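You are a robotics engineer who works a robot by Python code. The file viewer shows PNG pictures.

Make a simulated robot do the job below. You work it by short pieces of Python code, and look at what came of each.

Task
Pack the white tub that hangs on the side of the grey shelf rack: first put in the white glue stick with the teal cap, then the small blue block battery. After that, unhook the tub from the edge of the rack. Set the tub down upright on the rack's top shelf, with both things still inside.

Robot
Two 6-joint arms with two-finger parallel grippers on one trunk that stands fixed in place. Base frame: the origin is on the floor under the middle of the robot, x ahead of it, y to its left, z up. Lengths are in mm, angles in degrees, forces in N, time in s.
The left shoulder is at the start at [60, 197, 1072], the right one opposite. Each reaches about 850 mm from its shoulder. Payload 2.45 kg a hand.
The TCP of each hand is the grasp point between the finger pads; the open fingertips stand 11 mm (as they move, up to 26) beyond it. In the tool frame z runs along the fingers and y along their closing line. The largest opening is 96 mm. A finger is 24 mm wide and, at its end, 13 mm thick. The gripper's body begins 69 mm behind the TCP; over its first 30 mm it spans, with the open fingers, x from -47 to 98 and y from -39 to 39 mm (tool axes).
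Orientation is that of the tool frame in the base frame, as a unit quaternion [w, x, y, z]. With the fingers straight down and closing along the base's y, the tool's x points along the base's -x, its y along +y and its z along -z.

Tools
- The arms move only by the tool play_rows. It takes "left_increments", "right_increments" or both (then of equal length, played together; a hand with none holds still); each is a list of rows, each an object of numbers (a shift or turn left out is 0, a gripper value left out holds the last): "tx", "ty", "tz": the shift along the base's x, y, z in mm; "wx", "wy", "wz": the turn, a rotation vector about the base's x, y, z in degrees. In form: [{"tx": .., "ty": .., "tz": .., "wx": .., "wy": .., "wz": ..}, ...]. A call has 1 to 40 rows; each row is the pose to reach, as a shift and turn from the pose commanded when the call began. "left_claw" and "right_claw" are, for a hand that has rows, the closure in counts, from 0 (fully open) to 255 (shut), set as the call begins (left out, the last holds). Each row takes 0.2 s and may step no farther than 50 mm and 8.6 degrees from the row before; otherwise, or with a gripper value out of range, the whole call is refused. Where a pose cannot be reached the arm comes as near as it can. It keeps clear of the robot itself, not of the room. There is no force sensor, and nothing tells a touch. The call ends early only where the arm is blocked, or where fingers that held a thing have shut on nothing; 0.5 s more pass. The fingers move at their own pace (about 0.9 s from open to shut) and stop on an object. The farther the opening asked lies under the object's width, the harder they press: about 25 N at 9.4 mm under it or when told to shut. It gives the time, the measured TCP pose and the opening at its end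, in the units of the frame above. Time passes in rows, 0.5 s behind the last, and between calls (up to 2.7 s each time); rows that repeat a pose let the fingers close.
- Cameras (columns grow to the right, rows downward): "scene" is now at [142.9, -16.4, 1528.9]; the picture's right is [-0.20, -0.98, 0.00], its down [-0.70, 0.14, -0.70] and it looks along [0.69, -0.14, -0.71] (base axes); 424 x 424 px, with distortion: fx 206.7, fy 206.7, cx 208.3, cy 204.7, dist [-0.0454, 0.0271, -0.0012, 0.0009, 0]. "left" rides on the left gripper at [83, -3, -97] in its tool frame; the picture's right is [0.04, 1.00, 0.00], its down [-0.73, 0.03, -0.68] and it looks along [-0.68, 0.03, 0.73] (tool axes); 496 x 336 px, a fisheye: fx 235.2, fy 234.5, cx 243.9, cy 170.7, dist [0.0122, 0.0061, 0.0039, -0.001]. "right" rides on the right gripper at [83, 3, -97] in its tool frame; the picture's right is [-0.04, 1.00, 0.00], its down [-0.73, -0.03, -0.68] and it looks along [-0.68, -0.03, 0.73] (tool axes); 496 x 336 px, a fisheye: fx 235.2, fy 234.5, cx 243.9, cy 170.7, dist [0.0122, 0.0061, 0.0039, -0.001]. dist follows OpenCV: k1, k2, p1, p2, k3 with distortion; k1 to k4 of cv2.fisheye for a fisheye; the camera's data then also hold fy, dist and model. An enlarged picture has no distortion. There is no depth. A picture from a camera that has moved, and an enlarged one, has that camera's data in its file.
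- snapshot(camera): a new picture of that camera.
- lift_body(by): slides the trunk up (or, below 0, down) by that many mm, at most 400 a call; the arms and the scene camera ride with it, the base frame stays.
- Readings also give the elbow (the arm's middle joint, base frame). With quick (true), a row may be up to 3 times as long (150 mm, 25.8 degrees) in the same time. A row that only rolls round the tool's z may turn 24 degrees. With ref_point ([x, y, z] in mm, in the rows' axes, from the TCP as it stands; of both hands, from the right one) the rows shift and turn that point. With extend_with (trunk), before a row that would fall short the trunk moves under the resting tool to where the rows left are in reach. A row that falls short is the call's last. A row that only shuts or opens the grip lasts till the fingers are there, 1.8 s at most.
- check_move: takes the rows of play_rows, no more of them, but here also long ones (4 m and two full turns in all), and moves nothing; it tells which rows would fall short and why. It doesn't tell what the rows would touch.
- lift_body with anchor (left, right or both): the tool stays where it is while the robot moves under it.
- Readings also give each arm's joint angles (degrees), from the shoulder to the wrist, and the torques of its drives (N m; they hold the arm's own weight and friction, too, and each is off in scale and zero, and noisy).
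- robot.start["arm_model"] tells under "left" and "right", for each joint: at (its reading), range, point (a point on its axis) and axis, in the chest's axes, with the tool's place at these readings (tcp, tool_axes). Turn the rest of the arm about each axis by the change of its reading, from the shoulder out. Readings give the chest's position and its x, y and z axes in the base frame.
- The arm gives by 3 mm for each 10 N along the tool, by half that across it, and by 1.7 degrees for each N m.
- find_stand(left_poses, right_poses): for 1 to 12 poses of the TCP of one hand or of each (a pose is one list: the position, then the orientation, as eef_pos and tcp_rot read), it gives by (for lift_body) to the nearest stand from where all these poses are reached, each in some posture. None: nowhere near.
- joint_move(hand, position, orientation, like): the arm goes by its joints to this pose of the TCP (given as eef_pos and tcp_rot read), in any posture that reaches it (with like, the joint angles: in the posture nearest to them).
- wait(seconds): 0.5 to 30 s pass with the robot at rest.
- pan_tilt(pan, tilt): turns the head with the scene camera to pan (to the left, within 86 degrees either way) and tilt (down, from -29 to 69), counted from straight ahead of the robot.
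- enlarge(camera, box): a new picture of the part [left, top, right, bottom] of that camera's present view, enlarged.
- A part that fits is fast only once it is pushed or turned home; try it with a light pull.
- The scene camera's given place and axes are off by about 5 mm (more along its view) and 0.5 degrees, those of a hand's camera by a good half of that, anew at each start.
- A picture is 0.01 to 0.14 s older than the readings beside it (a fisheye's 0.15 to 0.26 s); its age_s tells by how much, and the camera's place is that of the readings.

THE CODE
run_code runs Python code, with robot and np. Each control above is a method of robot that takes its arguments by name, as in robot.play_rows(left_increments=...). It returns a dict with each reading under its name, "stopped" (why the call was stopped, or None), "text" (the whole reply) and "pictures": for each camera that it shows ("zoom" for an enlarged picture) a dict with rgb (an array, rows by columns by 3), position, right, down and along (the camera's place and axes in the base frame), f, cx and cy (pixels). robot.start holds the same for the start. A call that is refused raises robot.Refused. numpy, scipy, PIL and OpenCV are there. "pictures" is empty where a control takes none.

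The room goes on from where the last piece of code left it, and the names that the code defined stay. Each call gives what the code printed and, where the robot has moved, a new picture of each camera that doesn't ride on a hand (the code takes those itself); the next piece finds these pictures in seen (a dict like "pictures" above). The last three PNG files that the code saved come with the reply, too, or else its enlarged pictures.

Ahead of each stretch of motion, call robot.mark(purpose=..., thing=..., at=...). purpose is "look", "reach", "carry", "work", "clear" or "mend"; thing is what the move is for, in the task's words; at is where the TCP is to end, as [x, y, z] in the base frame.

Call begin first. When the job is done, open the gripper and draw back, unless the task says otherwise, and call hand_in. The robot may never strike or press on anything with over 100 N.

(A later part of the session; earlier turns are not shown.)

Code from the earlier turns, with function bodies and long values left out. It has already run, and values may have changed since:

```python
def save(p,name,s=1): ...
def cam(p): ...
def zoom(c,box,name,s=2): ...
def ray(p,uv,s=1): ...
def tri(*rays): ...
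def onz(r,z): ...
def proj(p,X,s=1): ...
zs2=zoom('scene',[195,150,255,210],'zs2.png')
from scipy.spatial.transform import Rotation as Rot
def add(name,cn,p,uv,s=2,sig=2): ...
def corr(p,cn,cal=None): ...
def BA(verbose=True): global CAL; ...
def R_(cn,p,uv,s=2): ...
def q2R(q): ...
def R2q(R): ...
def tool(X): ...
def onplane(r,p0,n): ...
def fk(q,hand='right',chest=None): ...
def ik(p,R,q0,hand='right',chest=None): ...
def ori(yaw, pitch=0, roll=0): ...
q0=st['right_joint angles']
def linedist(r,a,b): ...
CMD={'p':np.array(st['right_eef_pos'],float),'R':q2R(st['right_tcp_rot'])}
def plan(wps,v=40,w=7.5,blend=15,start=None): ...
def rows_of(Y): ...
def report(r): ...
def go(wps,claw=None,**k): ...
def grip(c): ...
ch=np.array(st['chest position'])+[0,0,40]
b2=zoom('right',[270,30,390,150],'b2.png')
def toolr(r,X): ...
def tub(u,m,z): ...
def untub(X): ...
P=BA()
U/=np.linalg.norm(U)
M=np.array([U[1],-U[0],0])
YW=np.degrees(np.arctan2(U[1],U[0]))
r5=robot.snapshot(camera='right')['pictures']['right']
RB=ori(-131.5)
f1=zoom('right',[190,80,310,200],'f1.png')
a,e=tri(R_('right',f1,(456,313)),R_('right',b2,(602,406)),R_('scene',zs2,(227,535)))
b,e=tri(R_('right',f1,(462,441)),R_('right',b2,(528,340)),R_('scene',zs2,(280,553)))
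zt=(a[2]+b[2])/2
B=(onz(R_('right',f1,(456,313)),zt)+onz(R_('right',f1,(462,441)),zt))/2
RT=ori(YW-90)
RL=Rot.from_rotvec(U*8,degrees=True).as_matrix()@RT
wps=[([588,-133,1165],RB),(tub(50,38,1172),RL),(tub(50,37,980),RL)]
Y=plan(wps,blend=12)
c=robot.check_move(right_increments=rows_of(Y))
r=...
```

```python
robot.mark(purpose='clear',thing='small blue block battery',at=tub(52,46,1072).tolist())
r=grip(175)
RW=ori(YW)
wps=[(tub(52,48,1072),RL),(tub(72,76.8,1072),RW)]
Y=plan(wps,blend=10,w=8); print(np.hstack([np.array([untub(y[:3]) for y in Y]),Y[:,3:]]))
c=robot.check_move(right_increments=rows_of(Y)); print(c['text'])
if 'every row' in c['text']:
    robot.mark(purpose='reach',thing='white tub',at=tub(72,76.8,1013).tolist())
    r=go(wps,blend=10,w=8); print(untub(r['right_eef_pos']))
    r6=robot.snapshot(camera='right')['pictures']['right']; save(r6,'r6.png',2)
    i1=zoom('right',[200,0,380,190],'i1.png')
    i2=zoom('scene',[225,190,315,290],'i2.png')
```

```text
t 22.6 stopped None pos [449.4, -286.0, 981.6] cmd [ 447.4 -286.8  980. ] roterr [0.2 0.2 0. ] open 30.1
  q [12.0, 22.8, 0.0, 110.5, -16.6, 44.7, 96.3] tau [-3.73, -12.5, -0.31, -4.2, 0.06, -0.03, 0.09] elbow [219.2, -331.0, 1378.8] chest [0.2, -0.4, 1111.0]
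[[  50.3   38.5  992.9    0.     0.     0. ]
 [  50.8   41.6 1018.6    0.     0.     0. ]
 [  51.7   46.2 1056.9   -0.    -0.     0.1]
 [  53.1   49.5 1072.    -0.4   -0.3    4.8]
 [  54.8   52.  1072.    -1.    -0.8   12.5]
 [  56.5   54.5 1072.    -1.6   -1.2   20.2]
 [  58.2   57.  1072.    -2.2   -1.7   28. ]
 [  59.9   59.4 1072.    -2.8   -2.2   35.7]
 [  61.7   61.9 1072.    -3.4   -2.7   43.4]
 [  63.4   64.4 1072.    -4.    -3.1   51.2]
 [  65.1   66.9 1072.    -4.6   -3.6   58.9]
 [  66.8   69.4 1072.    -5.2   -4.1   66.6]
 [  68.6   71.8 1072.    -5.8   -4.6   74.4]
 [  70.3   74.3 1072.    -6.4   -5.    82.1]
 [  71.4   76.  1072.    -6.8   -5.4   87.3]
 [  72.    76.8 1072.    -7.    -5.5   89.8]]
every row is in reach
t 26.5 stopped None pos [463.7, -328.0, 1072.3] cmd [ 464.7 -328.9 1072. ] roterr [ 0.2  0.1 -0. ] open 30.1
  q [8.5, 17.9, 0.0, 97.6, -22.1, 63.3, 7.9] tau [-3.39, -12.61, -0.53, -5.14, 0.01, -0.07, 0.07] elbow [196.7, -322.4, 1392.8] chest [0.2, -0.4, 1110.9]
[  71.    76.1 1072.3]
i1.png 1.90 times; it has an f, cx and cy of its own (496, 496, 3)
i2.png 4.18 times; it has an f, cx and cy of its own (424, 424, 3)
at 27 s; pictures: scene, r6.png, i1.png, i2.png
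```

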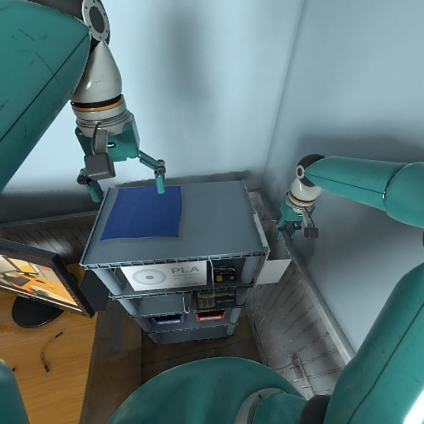

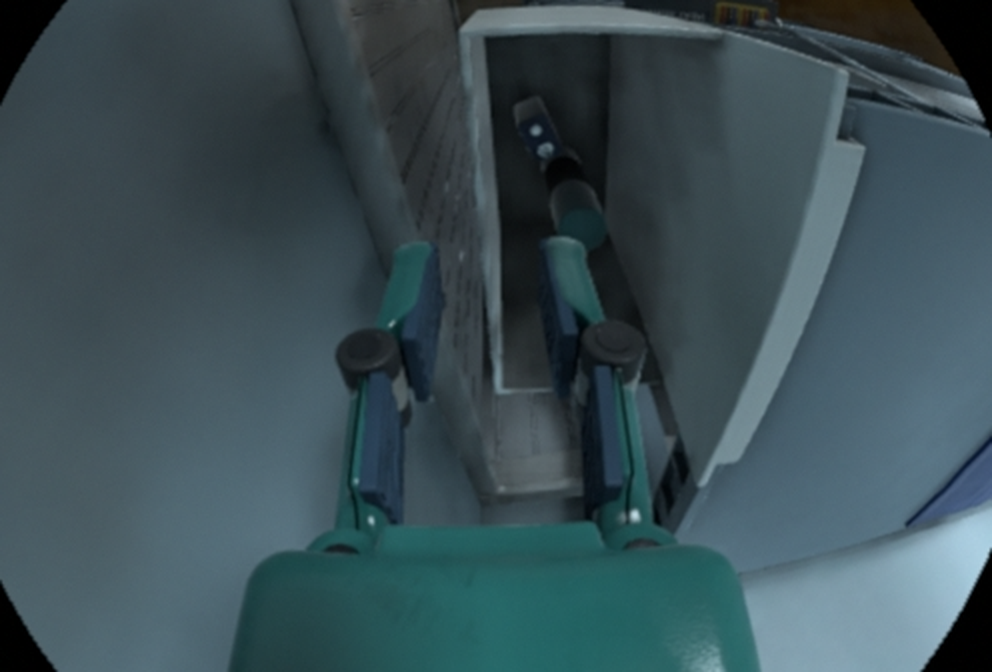

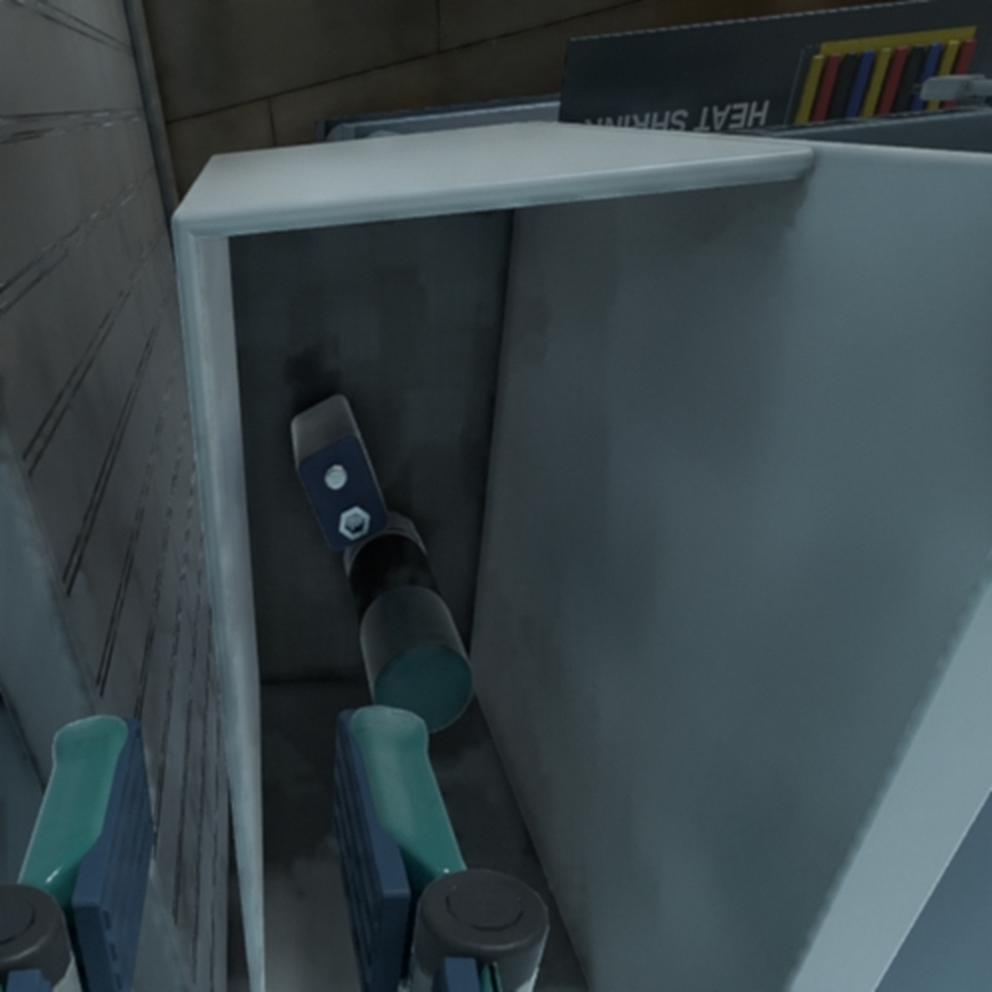

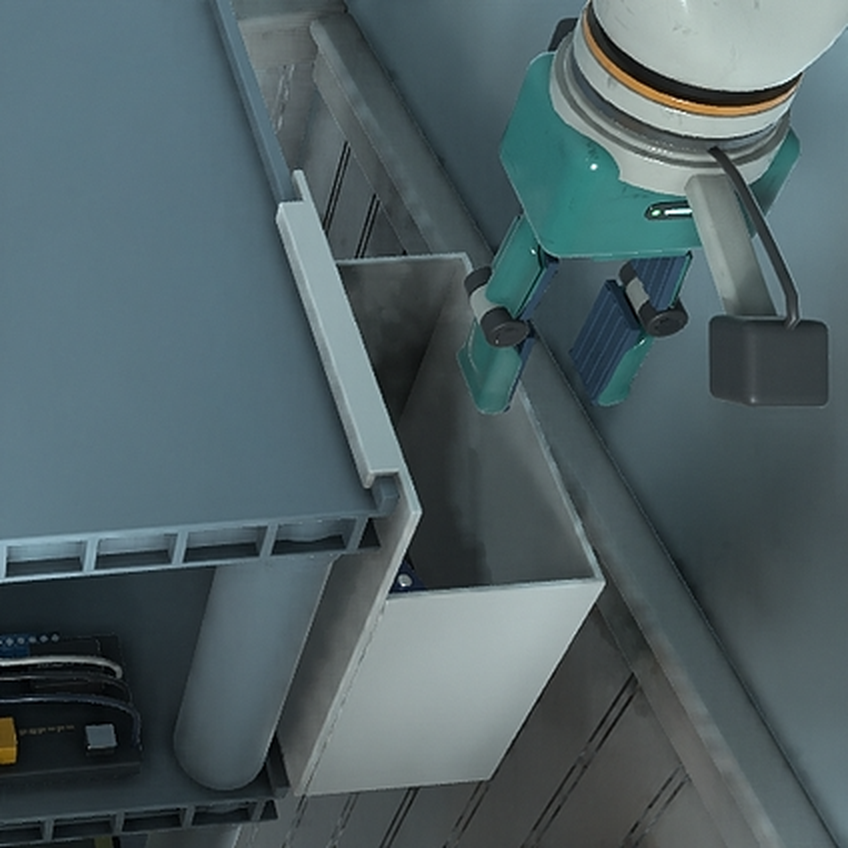

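```python
for uv in [(183,225),(208,600),(252,980)]:
    X=onz(R_('right',i1,uv),1028); print(untub(X),toolr(r,X))
X=onz(R_('right',r6,(498,391)),1027.5); print(untub(X),toolr(r,X))
r=go([(tub(76,76.6,1014),RW)],v=25); print(untub(r['right_eef_pos']))
r=grip(255); print(untub(r['right_eef_pos']))
r7=robot.snapshot(camera='right')['pictures']['right']; save(r7,'r7.png',2)
j1=zoom('scene',[225,190,315,290],'j1.png')
j2=zoom('left',[35,25,100,125],'j2.png')
```

```text
[   1.    79.9 1028. ] [69.9 -4.  44.4]
[  50.    79.9 1028. ] [20.8 -4.  44.3]
[ 141.2   75.5 1028. ] [-70.4   0.5  44.1]
[ 149.9   74.9 1027.5] [-79.    1.1  44.6]
t 27.9 stopped None pos [470.0, -328.8, 1014.7] cmd [ 468.7 -329.1 1014. ] roterr [ 0.1  0.2 -0.2] open 30.1
  q [11.2, 22.7, 0.0, 101.7, -24.2, 54.2, 9.7] tau [-3.82, -12.92, -0.22, -4.83, -0.12, -0.05, 0.08] elbow [221.0, -329.1, 1374.9] chest [0.3, -0.4, 1111.0]
[  77.3   76.1 1014.7]
t 28.7 stopped None pos [469.5, -328.3, 1015.6] cmd [ 468.7 -329.1 1014. ] roterr [ 0.1  0.1 -0. ] open 3.4
  q [11.2, 22.6, 0.0, 101.7, -24.4, 54.3, 9.6] tau [-4.68, -11.88, -0.4, -5.23, 0.44, -0.27, 0.16] elbow [221.0, -329.1, 1374.9] chest [0.0, -0.7, 1111.0]
[  76.7   75.7 1015.6]
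j1.png 4.18 times; it has an f, cx and cy of its own (424, 424, 3)
j2.png 2.67 times; it has an f, cx and cy of its own (496, 496, 3)
at 29 s; pictures: scene, r7.png, j1.png, j2.png
```

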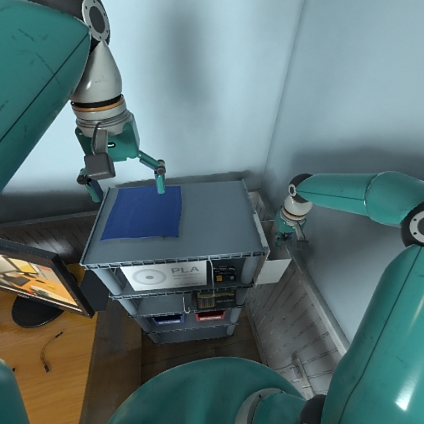

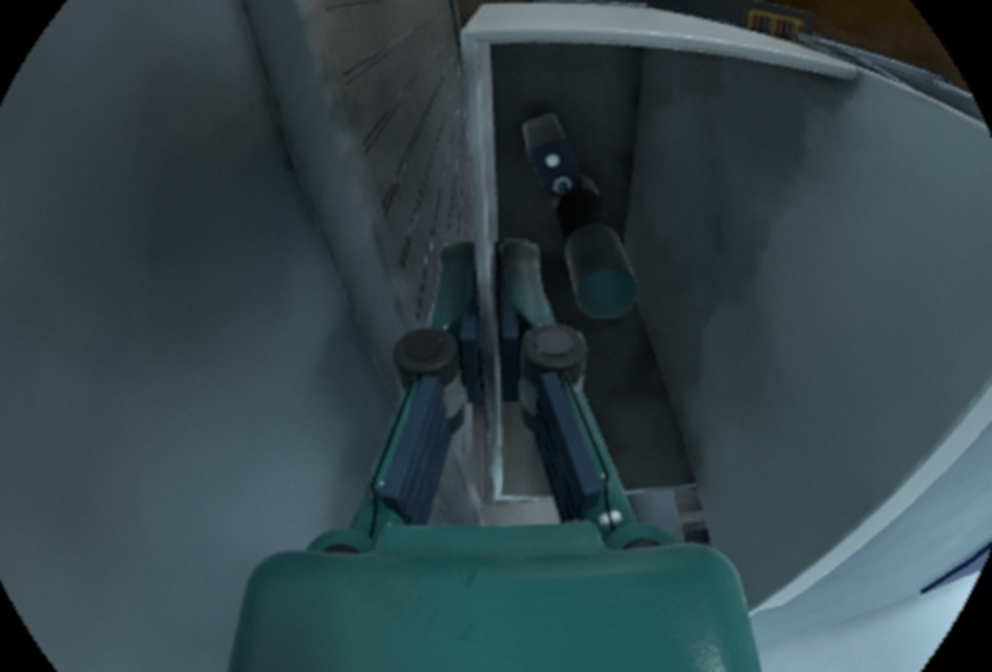

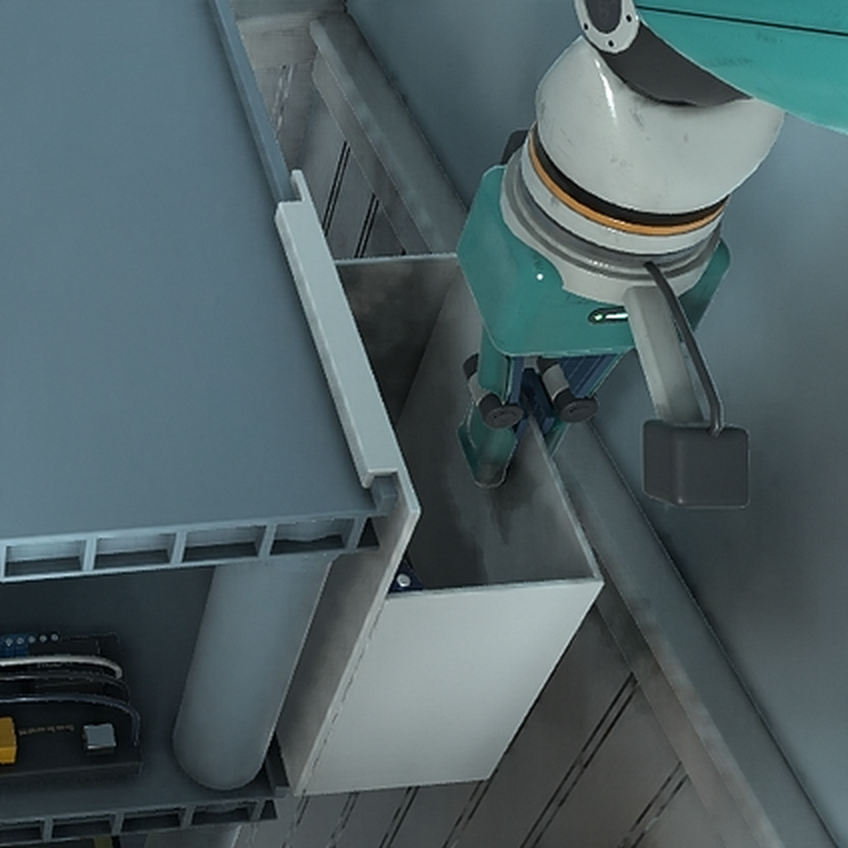

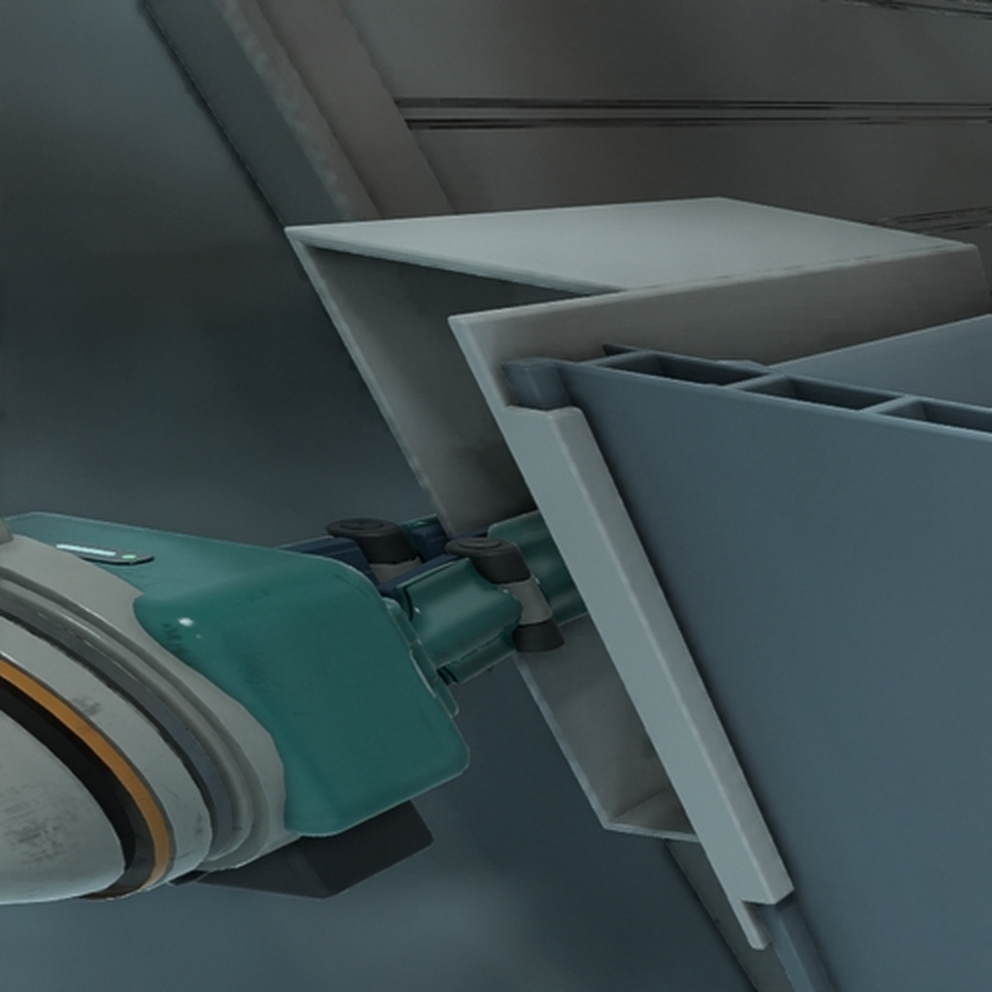

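```python
robot.mark(purpose='work',thing='white tub',at=tub(76,84,1062).tolist())
r=go([(tub(76,76.6,1040),RW),(tub(76,84,1062),RW)],v=12,blend=3); print(untub(r['right_eef_pos']))
r8=robot.snapshot(camera='right')['pictures']['right']; save(r8,'r8.png',2)
k1=zoom('scene',[225,190,315,290],'k1.png')
k2=zoom('left',[25,25,100,135],'k2.png')
```

```text
t 30.5 stopped None pos [468.1, -336.6, 1064.0] cmd [ 467.8 -336.5 1062. ] roterr [-0.2  0.1  0.1] open 3.4
  q [9.7, 19.1, 0.0, 97.0, -22.6, 62.5, 7.1] tau [-3.89, -13.17, -0.54, -6.29, 0.06, 0.07, 0.04] elbow [203.4, -324.3, 1389.1] chest [0.4, -0.5, 1110.9]
[  76.3   84.1 1064. ]
k1.png 4.18 times; it has an f, cx and cy of its own (424, 424, 3)
k2.png 2.37 times; it has an f, cx and cy of its own (496, 496, 3)
at 31 s; pictures: scene, r8.png, k1.png, k2.png
```

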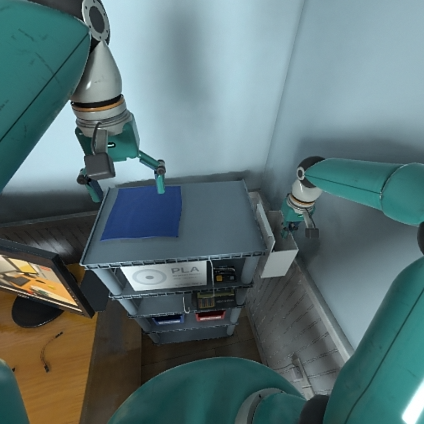

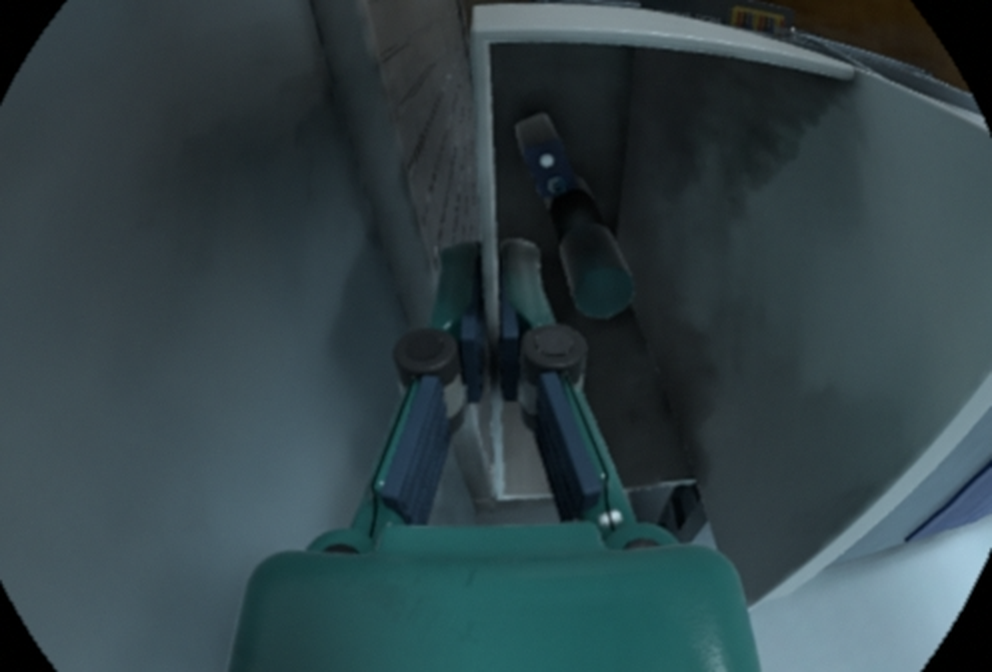

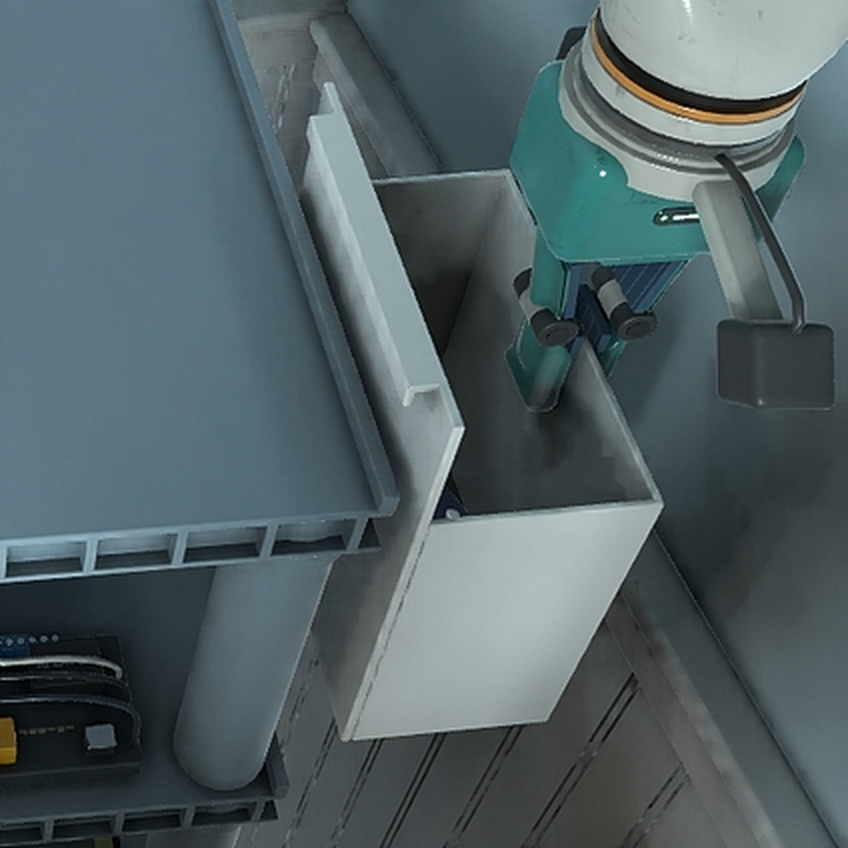

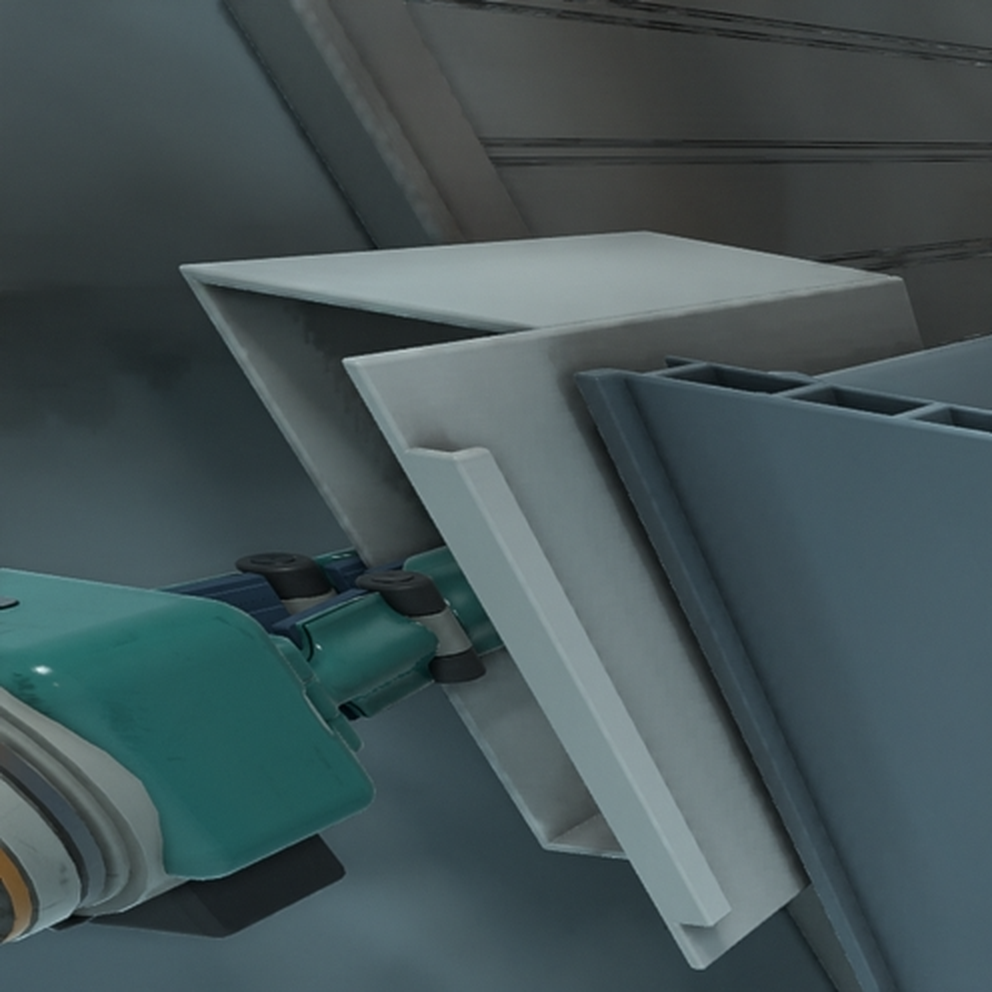

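```python
for p in [tub(120,-75,1248),tub(120,-75,1275)]: print(ik(p,RW,q0,chest=ch))
wps=[(tub(78,87,1252),RW),(tub(120,-75,1248),RW),(tub(120,-75,1230),RW)]
Y=plan(wps,v=26,blend=9); print(np.array([untub(y[:3]) for y in Y]))
c=robot.check_move(right_increments=rows_of(Y)); print(c['text'])
if 'every row' in c['text']:
    robot.mark(purpose='carry',thing='white tub',at=tub(120,-75,1218).tolist())
    r=go(wps,v=26,blend=9); print(untub(r['right_eef_pos']))
    r9=robot.snapshot(camera='right')['pictures']['right']; save(r9,'r9.png',2)
    m1=zoom('scene',[185,150,285,250],'m1.png')
    m2=zoom('left',[60,45,170,155],'m2.png')
```

```text
(array([-16.2,  32.4,   0. ,  51.2, -19.6, 101.6,  19.7]), np.float64(8.086751430029767e-14))
(array([-17.2,  35.6,   0. ,  40.2, -20.3, 109.3,  17.9]), np.float64(2.7548441194644287e-13))
[[  76.1   84.1 1070.3]
 [  76.3   84.4 1087. ]
 [  76.5   84.8 1112. ]
 [  76.8   85.2 1137.1]
 [  77.1   85.6 1162.1]
 [  77.3   86.  1187.1]
 [  77.6   86.4 1212.1]
 [  77.9   86.6 1237. ]
 [  80.7   76.6 1251.2]
 [  86.8   52.9 1251.2]
 [  93.1   28.7 1250.6]
 [  99.4    4.5 1250. ]
 [ 105.7  -19.8 1249.4]
 [ 112.   -44.  1248.8]
 [ 118.   -67.1 1247.1]
 [ 119.8  -74.4 1237.7]
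 [ 120.   -75.  1230. ]]
every row is in reach
t 34.4 stopped None pos [531.5, -183.0, 1230.6] cmd [ 529.8 -183.6 1230. ] roterr [ 0.   0.2 -0. ] open 3.4
  q [-15.5, 31.5, 0.0, 55.5, -19.4, 98.2, 20.2] tau [-4.76, -14.78, -0.17, -6.4, 0.18, -0.11, -0.01] elbow [260.2, -236.8, 1383.6] chest [0.7, -0.4, 1110.9]
[ 121.6  -75.8 1230.6]
m1.png 4.21 times; it has an f, cx and cy of its own (424, 424, 3)
m2.png 2.68 times; it has an f, cx and cy of its own (496, 496, 3)
at 34 s; pictures: scene, r9.png, m1.png, m2.png
```

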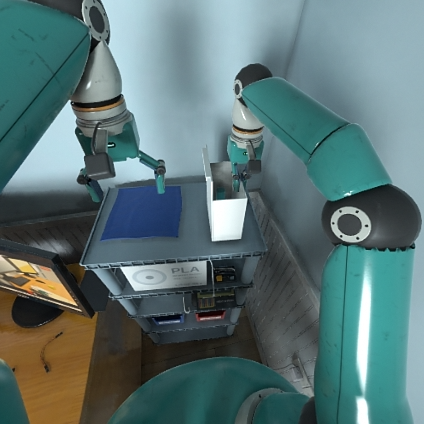

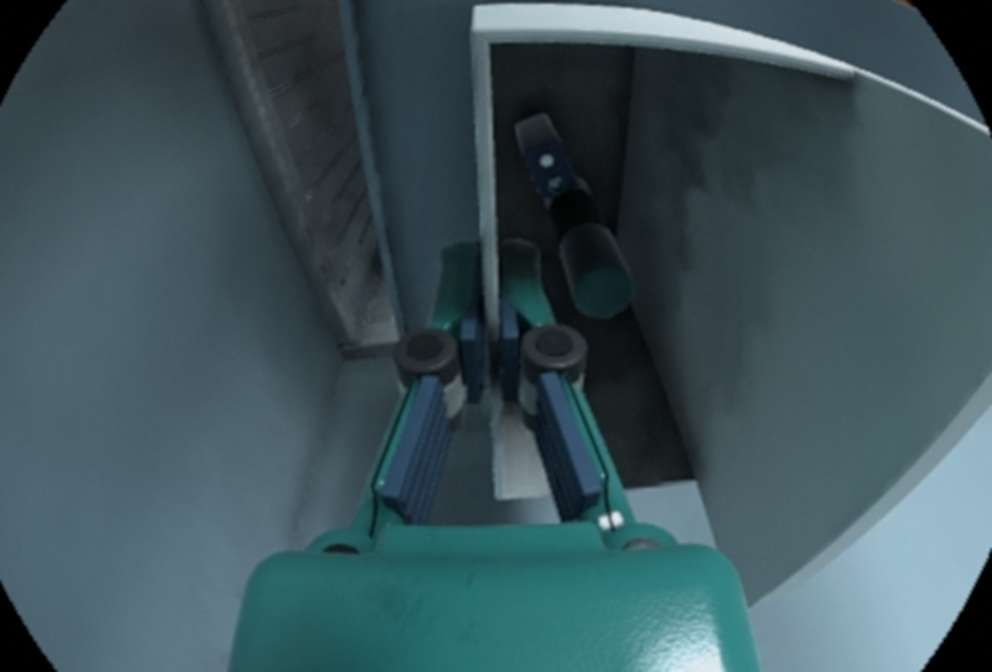

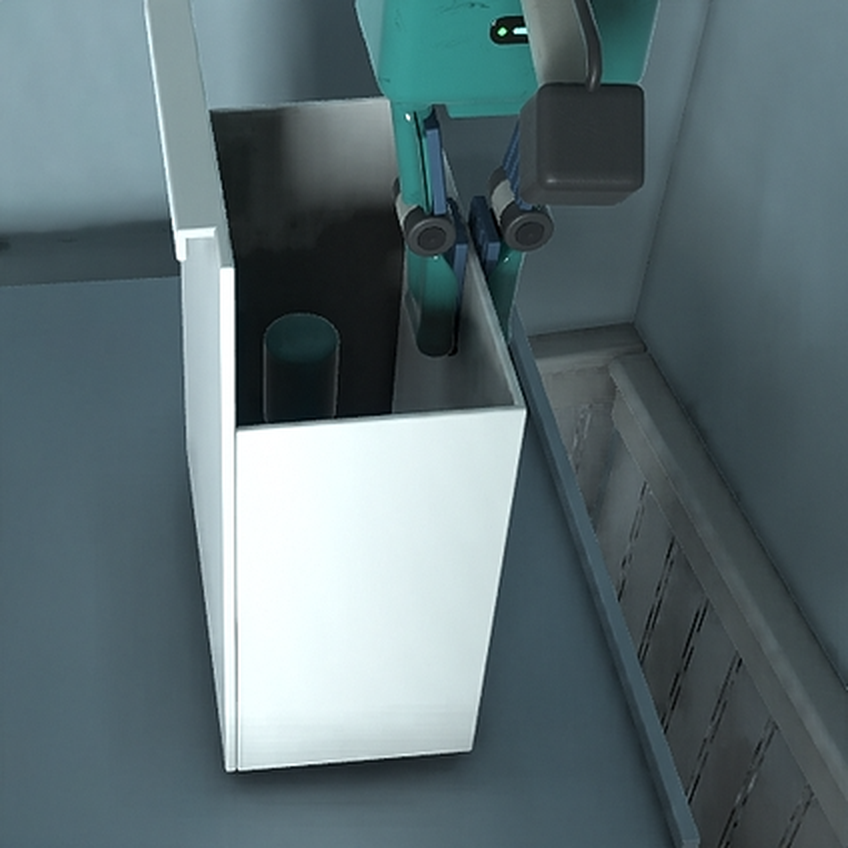

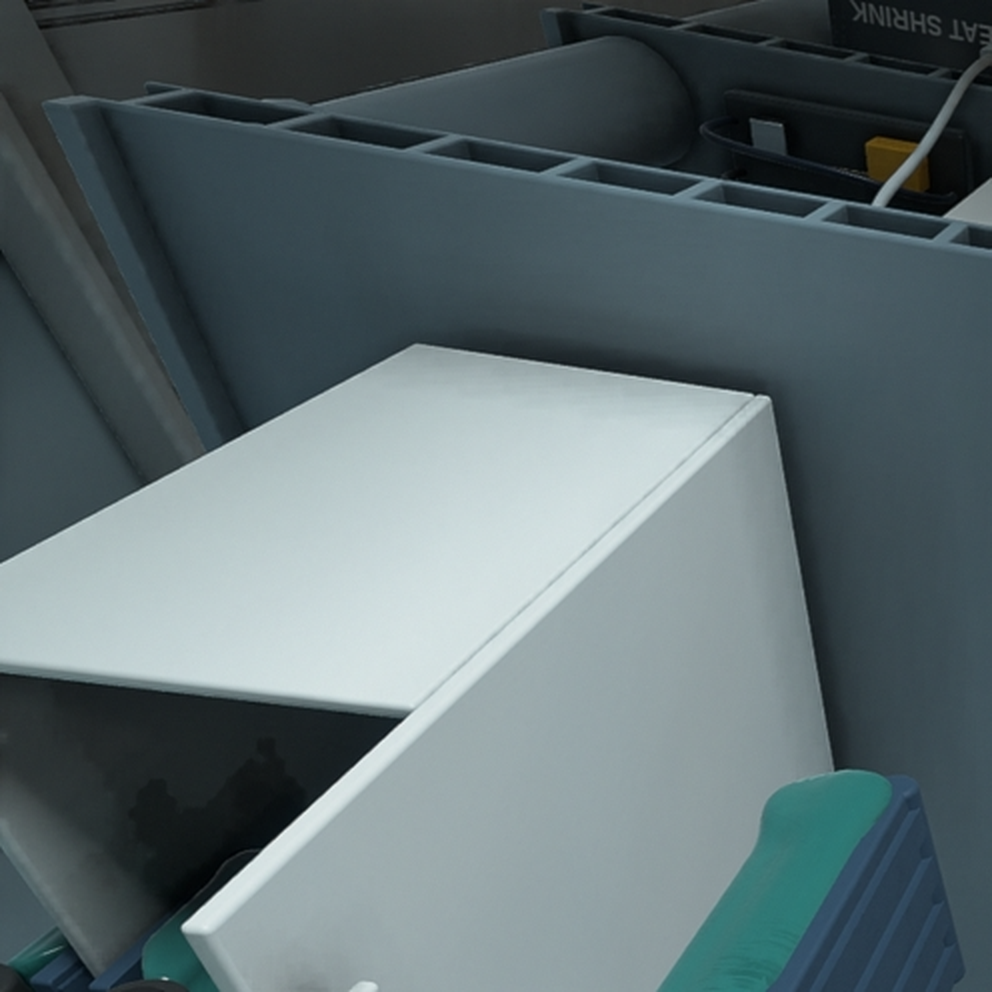

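```python
for n,a,b in [('bot out',(472,751),(416,344)),('bot back',(225,772),(771,398)),('plate top',(234,265),(181,929)),('lip top out',(699,840),(43,102))]:
    X,e=tri(R_('scene',m1,a),R_('left',m2,b)); print(n,untub(X),e)
for n,a,b in [('shelf corner',(375,511),(108,104)),('lip top out',(400,497),(43,102)),('rib1',(277,519),(275,130)),('rib2',(184,526),(412,153)),('rib3',(89,533),(545,174))]:
    X,e=tri(R_('scene',k1,a),R_('left',m2,b)); print(n,untub(X),e)
```

```text
bot out [  44.7  -71.7 1088.2] [0.3 0.3]
bot back [  44.  -154.4 1087.2] [0.2 0.2]
plate top [  46.3 -155.4 1298. ] [0.5 0.5]
lip top out [   7.7   -4.2 1082.8] [0.3 0.3]
shelf corner [   8.5  -10.1 1073.1] [0.1 0.1]
lip top out [   7.9   -3.7 1082.1] [0.3 0.3]
rib1 [   9.   -42.9 1070.6] [1. 1.]
rib2 [   7.9  -74.5 1073. ] [0.7 0.7]
rib3 [   6.  -106.3 1077. ] [0.4 0.4]
at 34 s; pictures: none, as the robot has not moved
```

```python
robot.mark(purpose='carry',thing='white tub',at=tub(120,-75,1215).tolist())
r=go([(tub(120,-75,1215),RW)],v=8); print(untub(r['right_eef_pos']))
n1=zoom('scene',[185,150,285,250],'n1.png')
n2=zoom('left',[60,45,170,155],'n2.png')
```

```text
t 35.4 stopped None pos [531.0, -183.7, 1219.6] cmd [ 529.8 -183.6 1215. ] roterr [ 0.4  0.2 -0. ] open 3.4
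  q [-14.9, 30.8, 0.0, 59.0, -19.0, 95.2, 20.6] tau [-4.4, -11.01, -0.48, -3.51, 0.21, 0.14, 0.04] elbow [255.7, -244.3, 1386.2] chest [0.2, -0.4, 1111.2]
[ 121.2  -75.  1219.6]
n1.png 4.21 times; it has an f, cx and cy of its own (424, 424, 3)
n2.png 2.68 times; it has an f, cx and cy of its own (496, 496, 3)
at 35 s; pictures: scene, n1.png, n2.png
```

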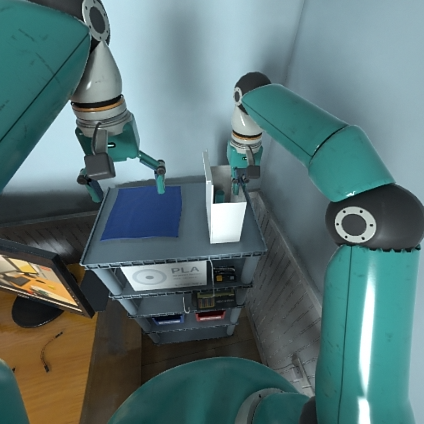

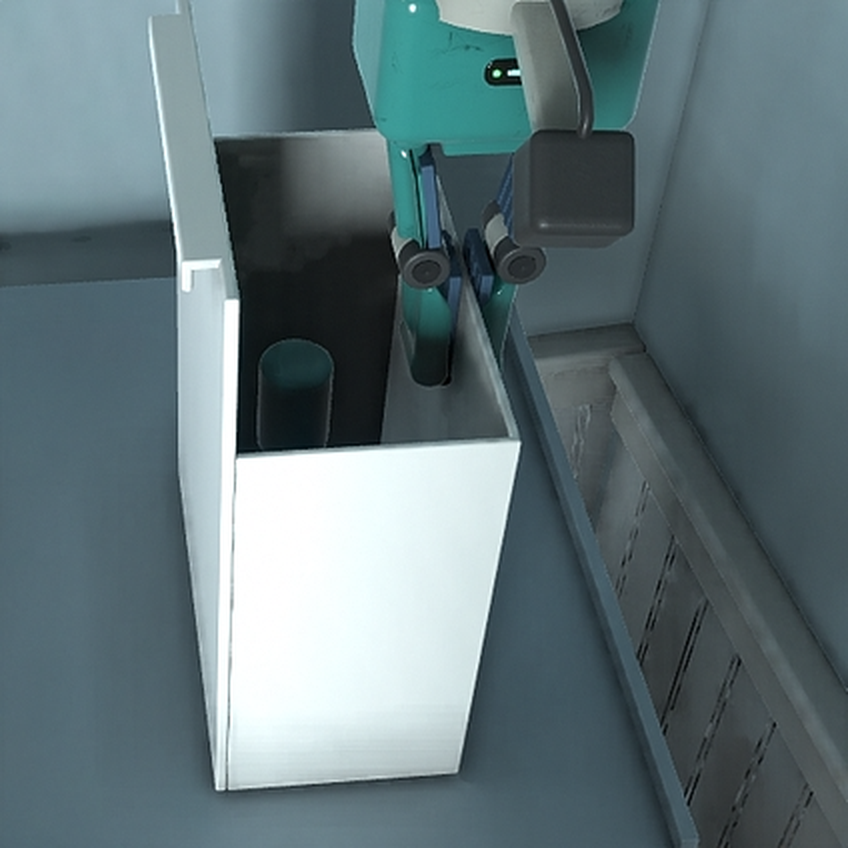

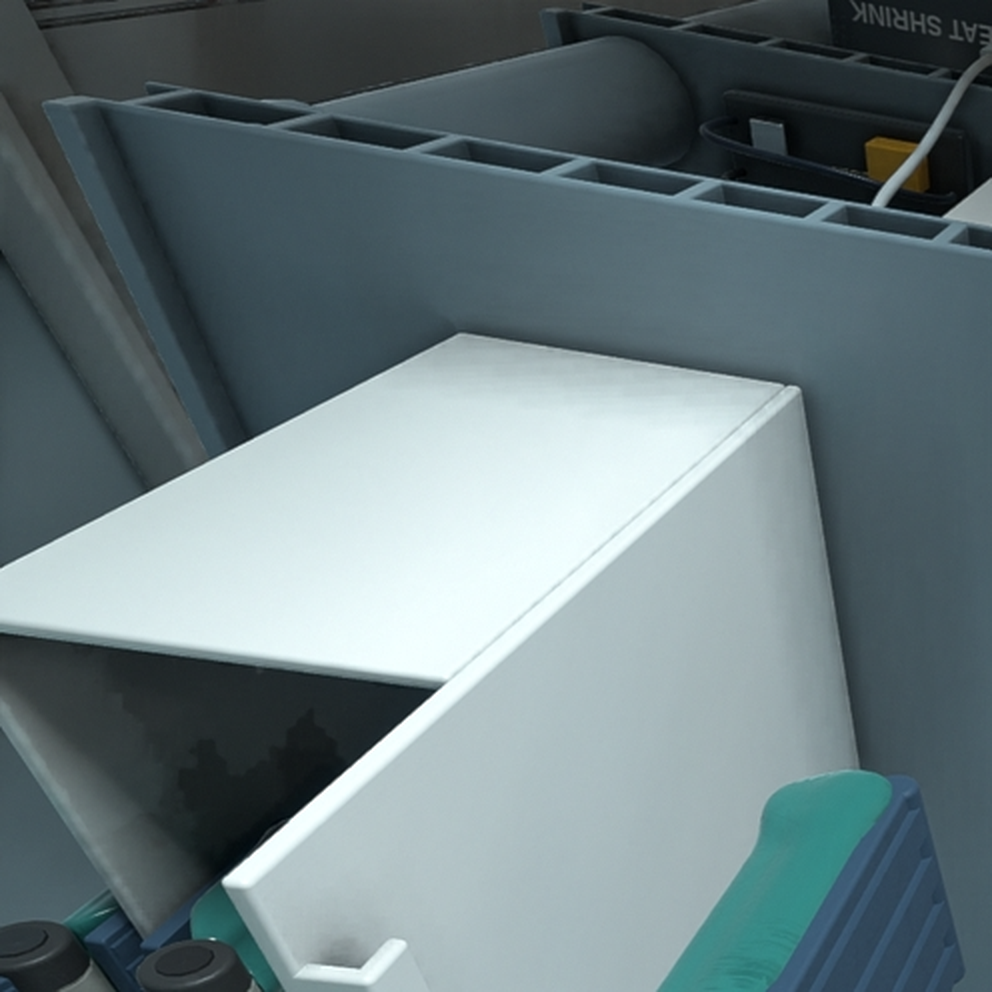

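```python
end=[440,-270,1325]
robot.mark(purpose='clear',thing='white tub',at=end)
r=grip(160)
r=go([(tub(118,-75,1278),RW)],v=35)
r10=robot.snapshot(camera='right')['pictures']['right']; save(r10,'r10.png',2)
c=robot.check_move(right_increments=rows_of(plan([(end,RW)]))); print(c['text'])
if 'every row' in c['text']: r=go([(end,RW)],claw=0)
o1=zoom('scene',[80,130,290,340],'o1.png')
o2=zoom('left',[60,45,170,155],'o2.png')
```

```text
t 36.1 stopped None pos [531.3, -182.5, 1214.8] cmd [ 529.8 -183.6 1215. ] roterr [-0.1  0.3  0.1] open 36.0
  q [-15.0, 30.8, 0.0, 59.7, -19.4, 94.8, 20.9] tau [-4.77, -13.8, -0.35, -5.36, -0.09, -0.09, 0.07] elbow [257.4, -241.1, 1383.6] chest [0.2, -0.4, 1110.9]
t 37.4 stopped None pos [529.2, -182.5, 1275.9] cmd [ 527.8 -183.4 1278. ] roterr [-0.1  0.3  0.2] open 36.0
  q [-17.4, 36.1, 0.0, 38.6, -20.4, 110.6, 17.6] tau [-4.91, -13.61, -0.29, -4.6, -0.14, -0.1, 0.14] elbow [274.9, -218.7, 1372.8] chest [0.2, -0.4, 1110.9]
every row is in reach
t 38.9 stopped None pos [440.1, -269.9, 1326.2] cmd [ 440. -270. 1325.] roterr [-0.2  0.   0.1] open 95.9
  q [-12.1, 16.5, 0.0, 54.9, -21.3, 111.5, 11.3] tau [-3.13, -9.24, -0.6, -4.67, -0.11, -0.07, 0.01] elbow [186.7, -278.5, 1412.7] chest [0.1, -0.5, 1110.9]
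o1.png 1.98 times; it has an f, cx and cy of its own (424, 424, 3)
o2.png 2.68 times; it has an f, cx and cy of its own (496, 496, 3)
at 39 s; pictures: scene, r10.png, o1.png, o2.png
```

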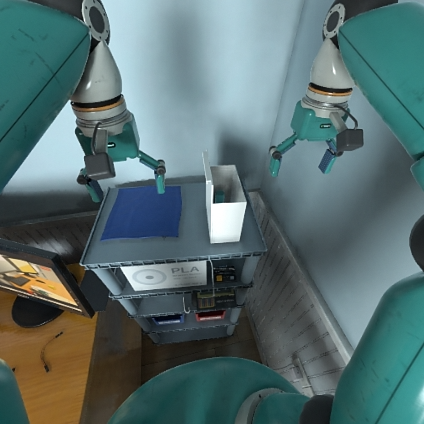

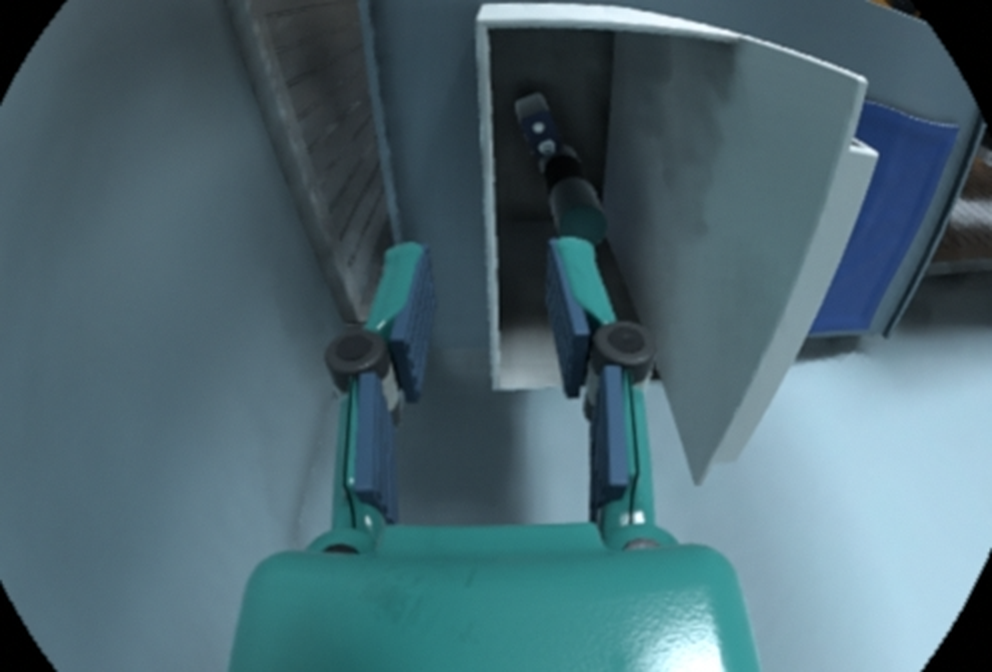

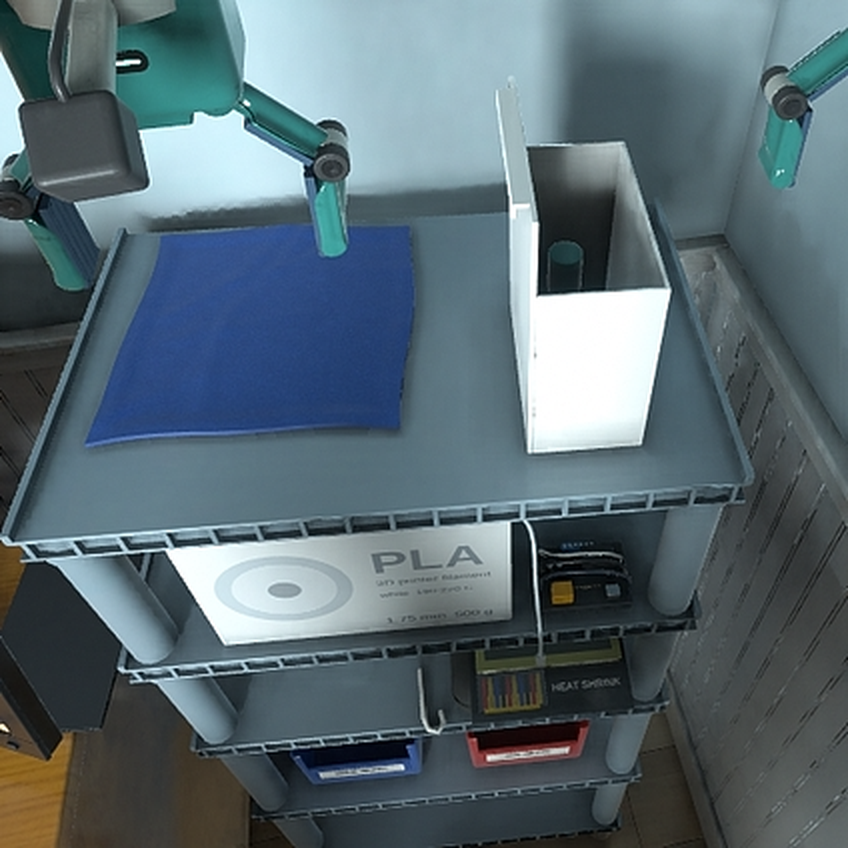

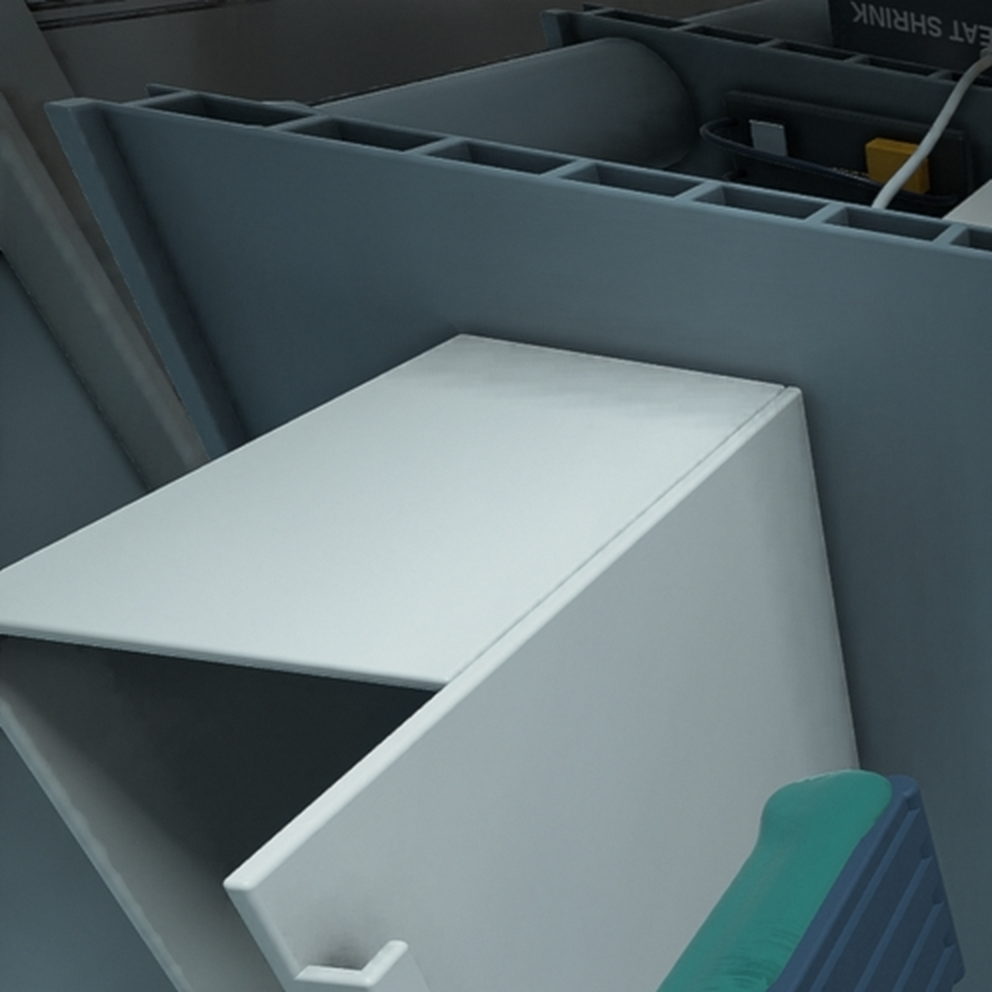

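Request:
hand_in()

```text
Handed in.
```

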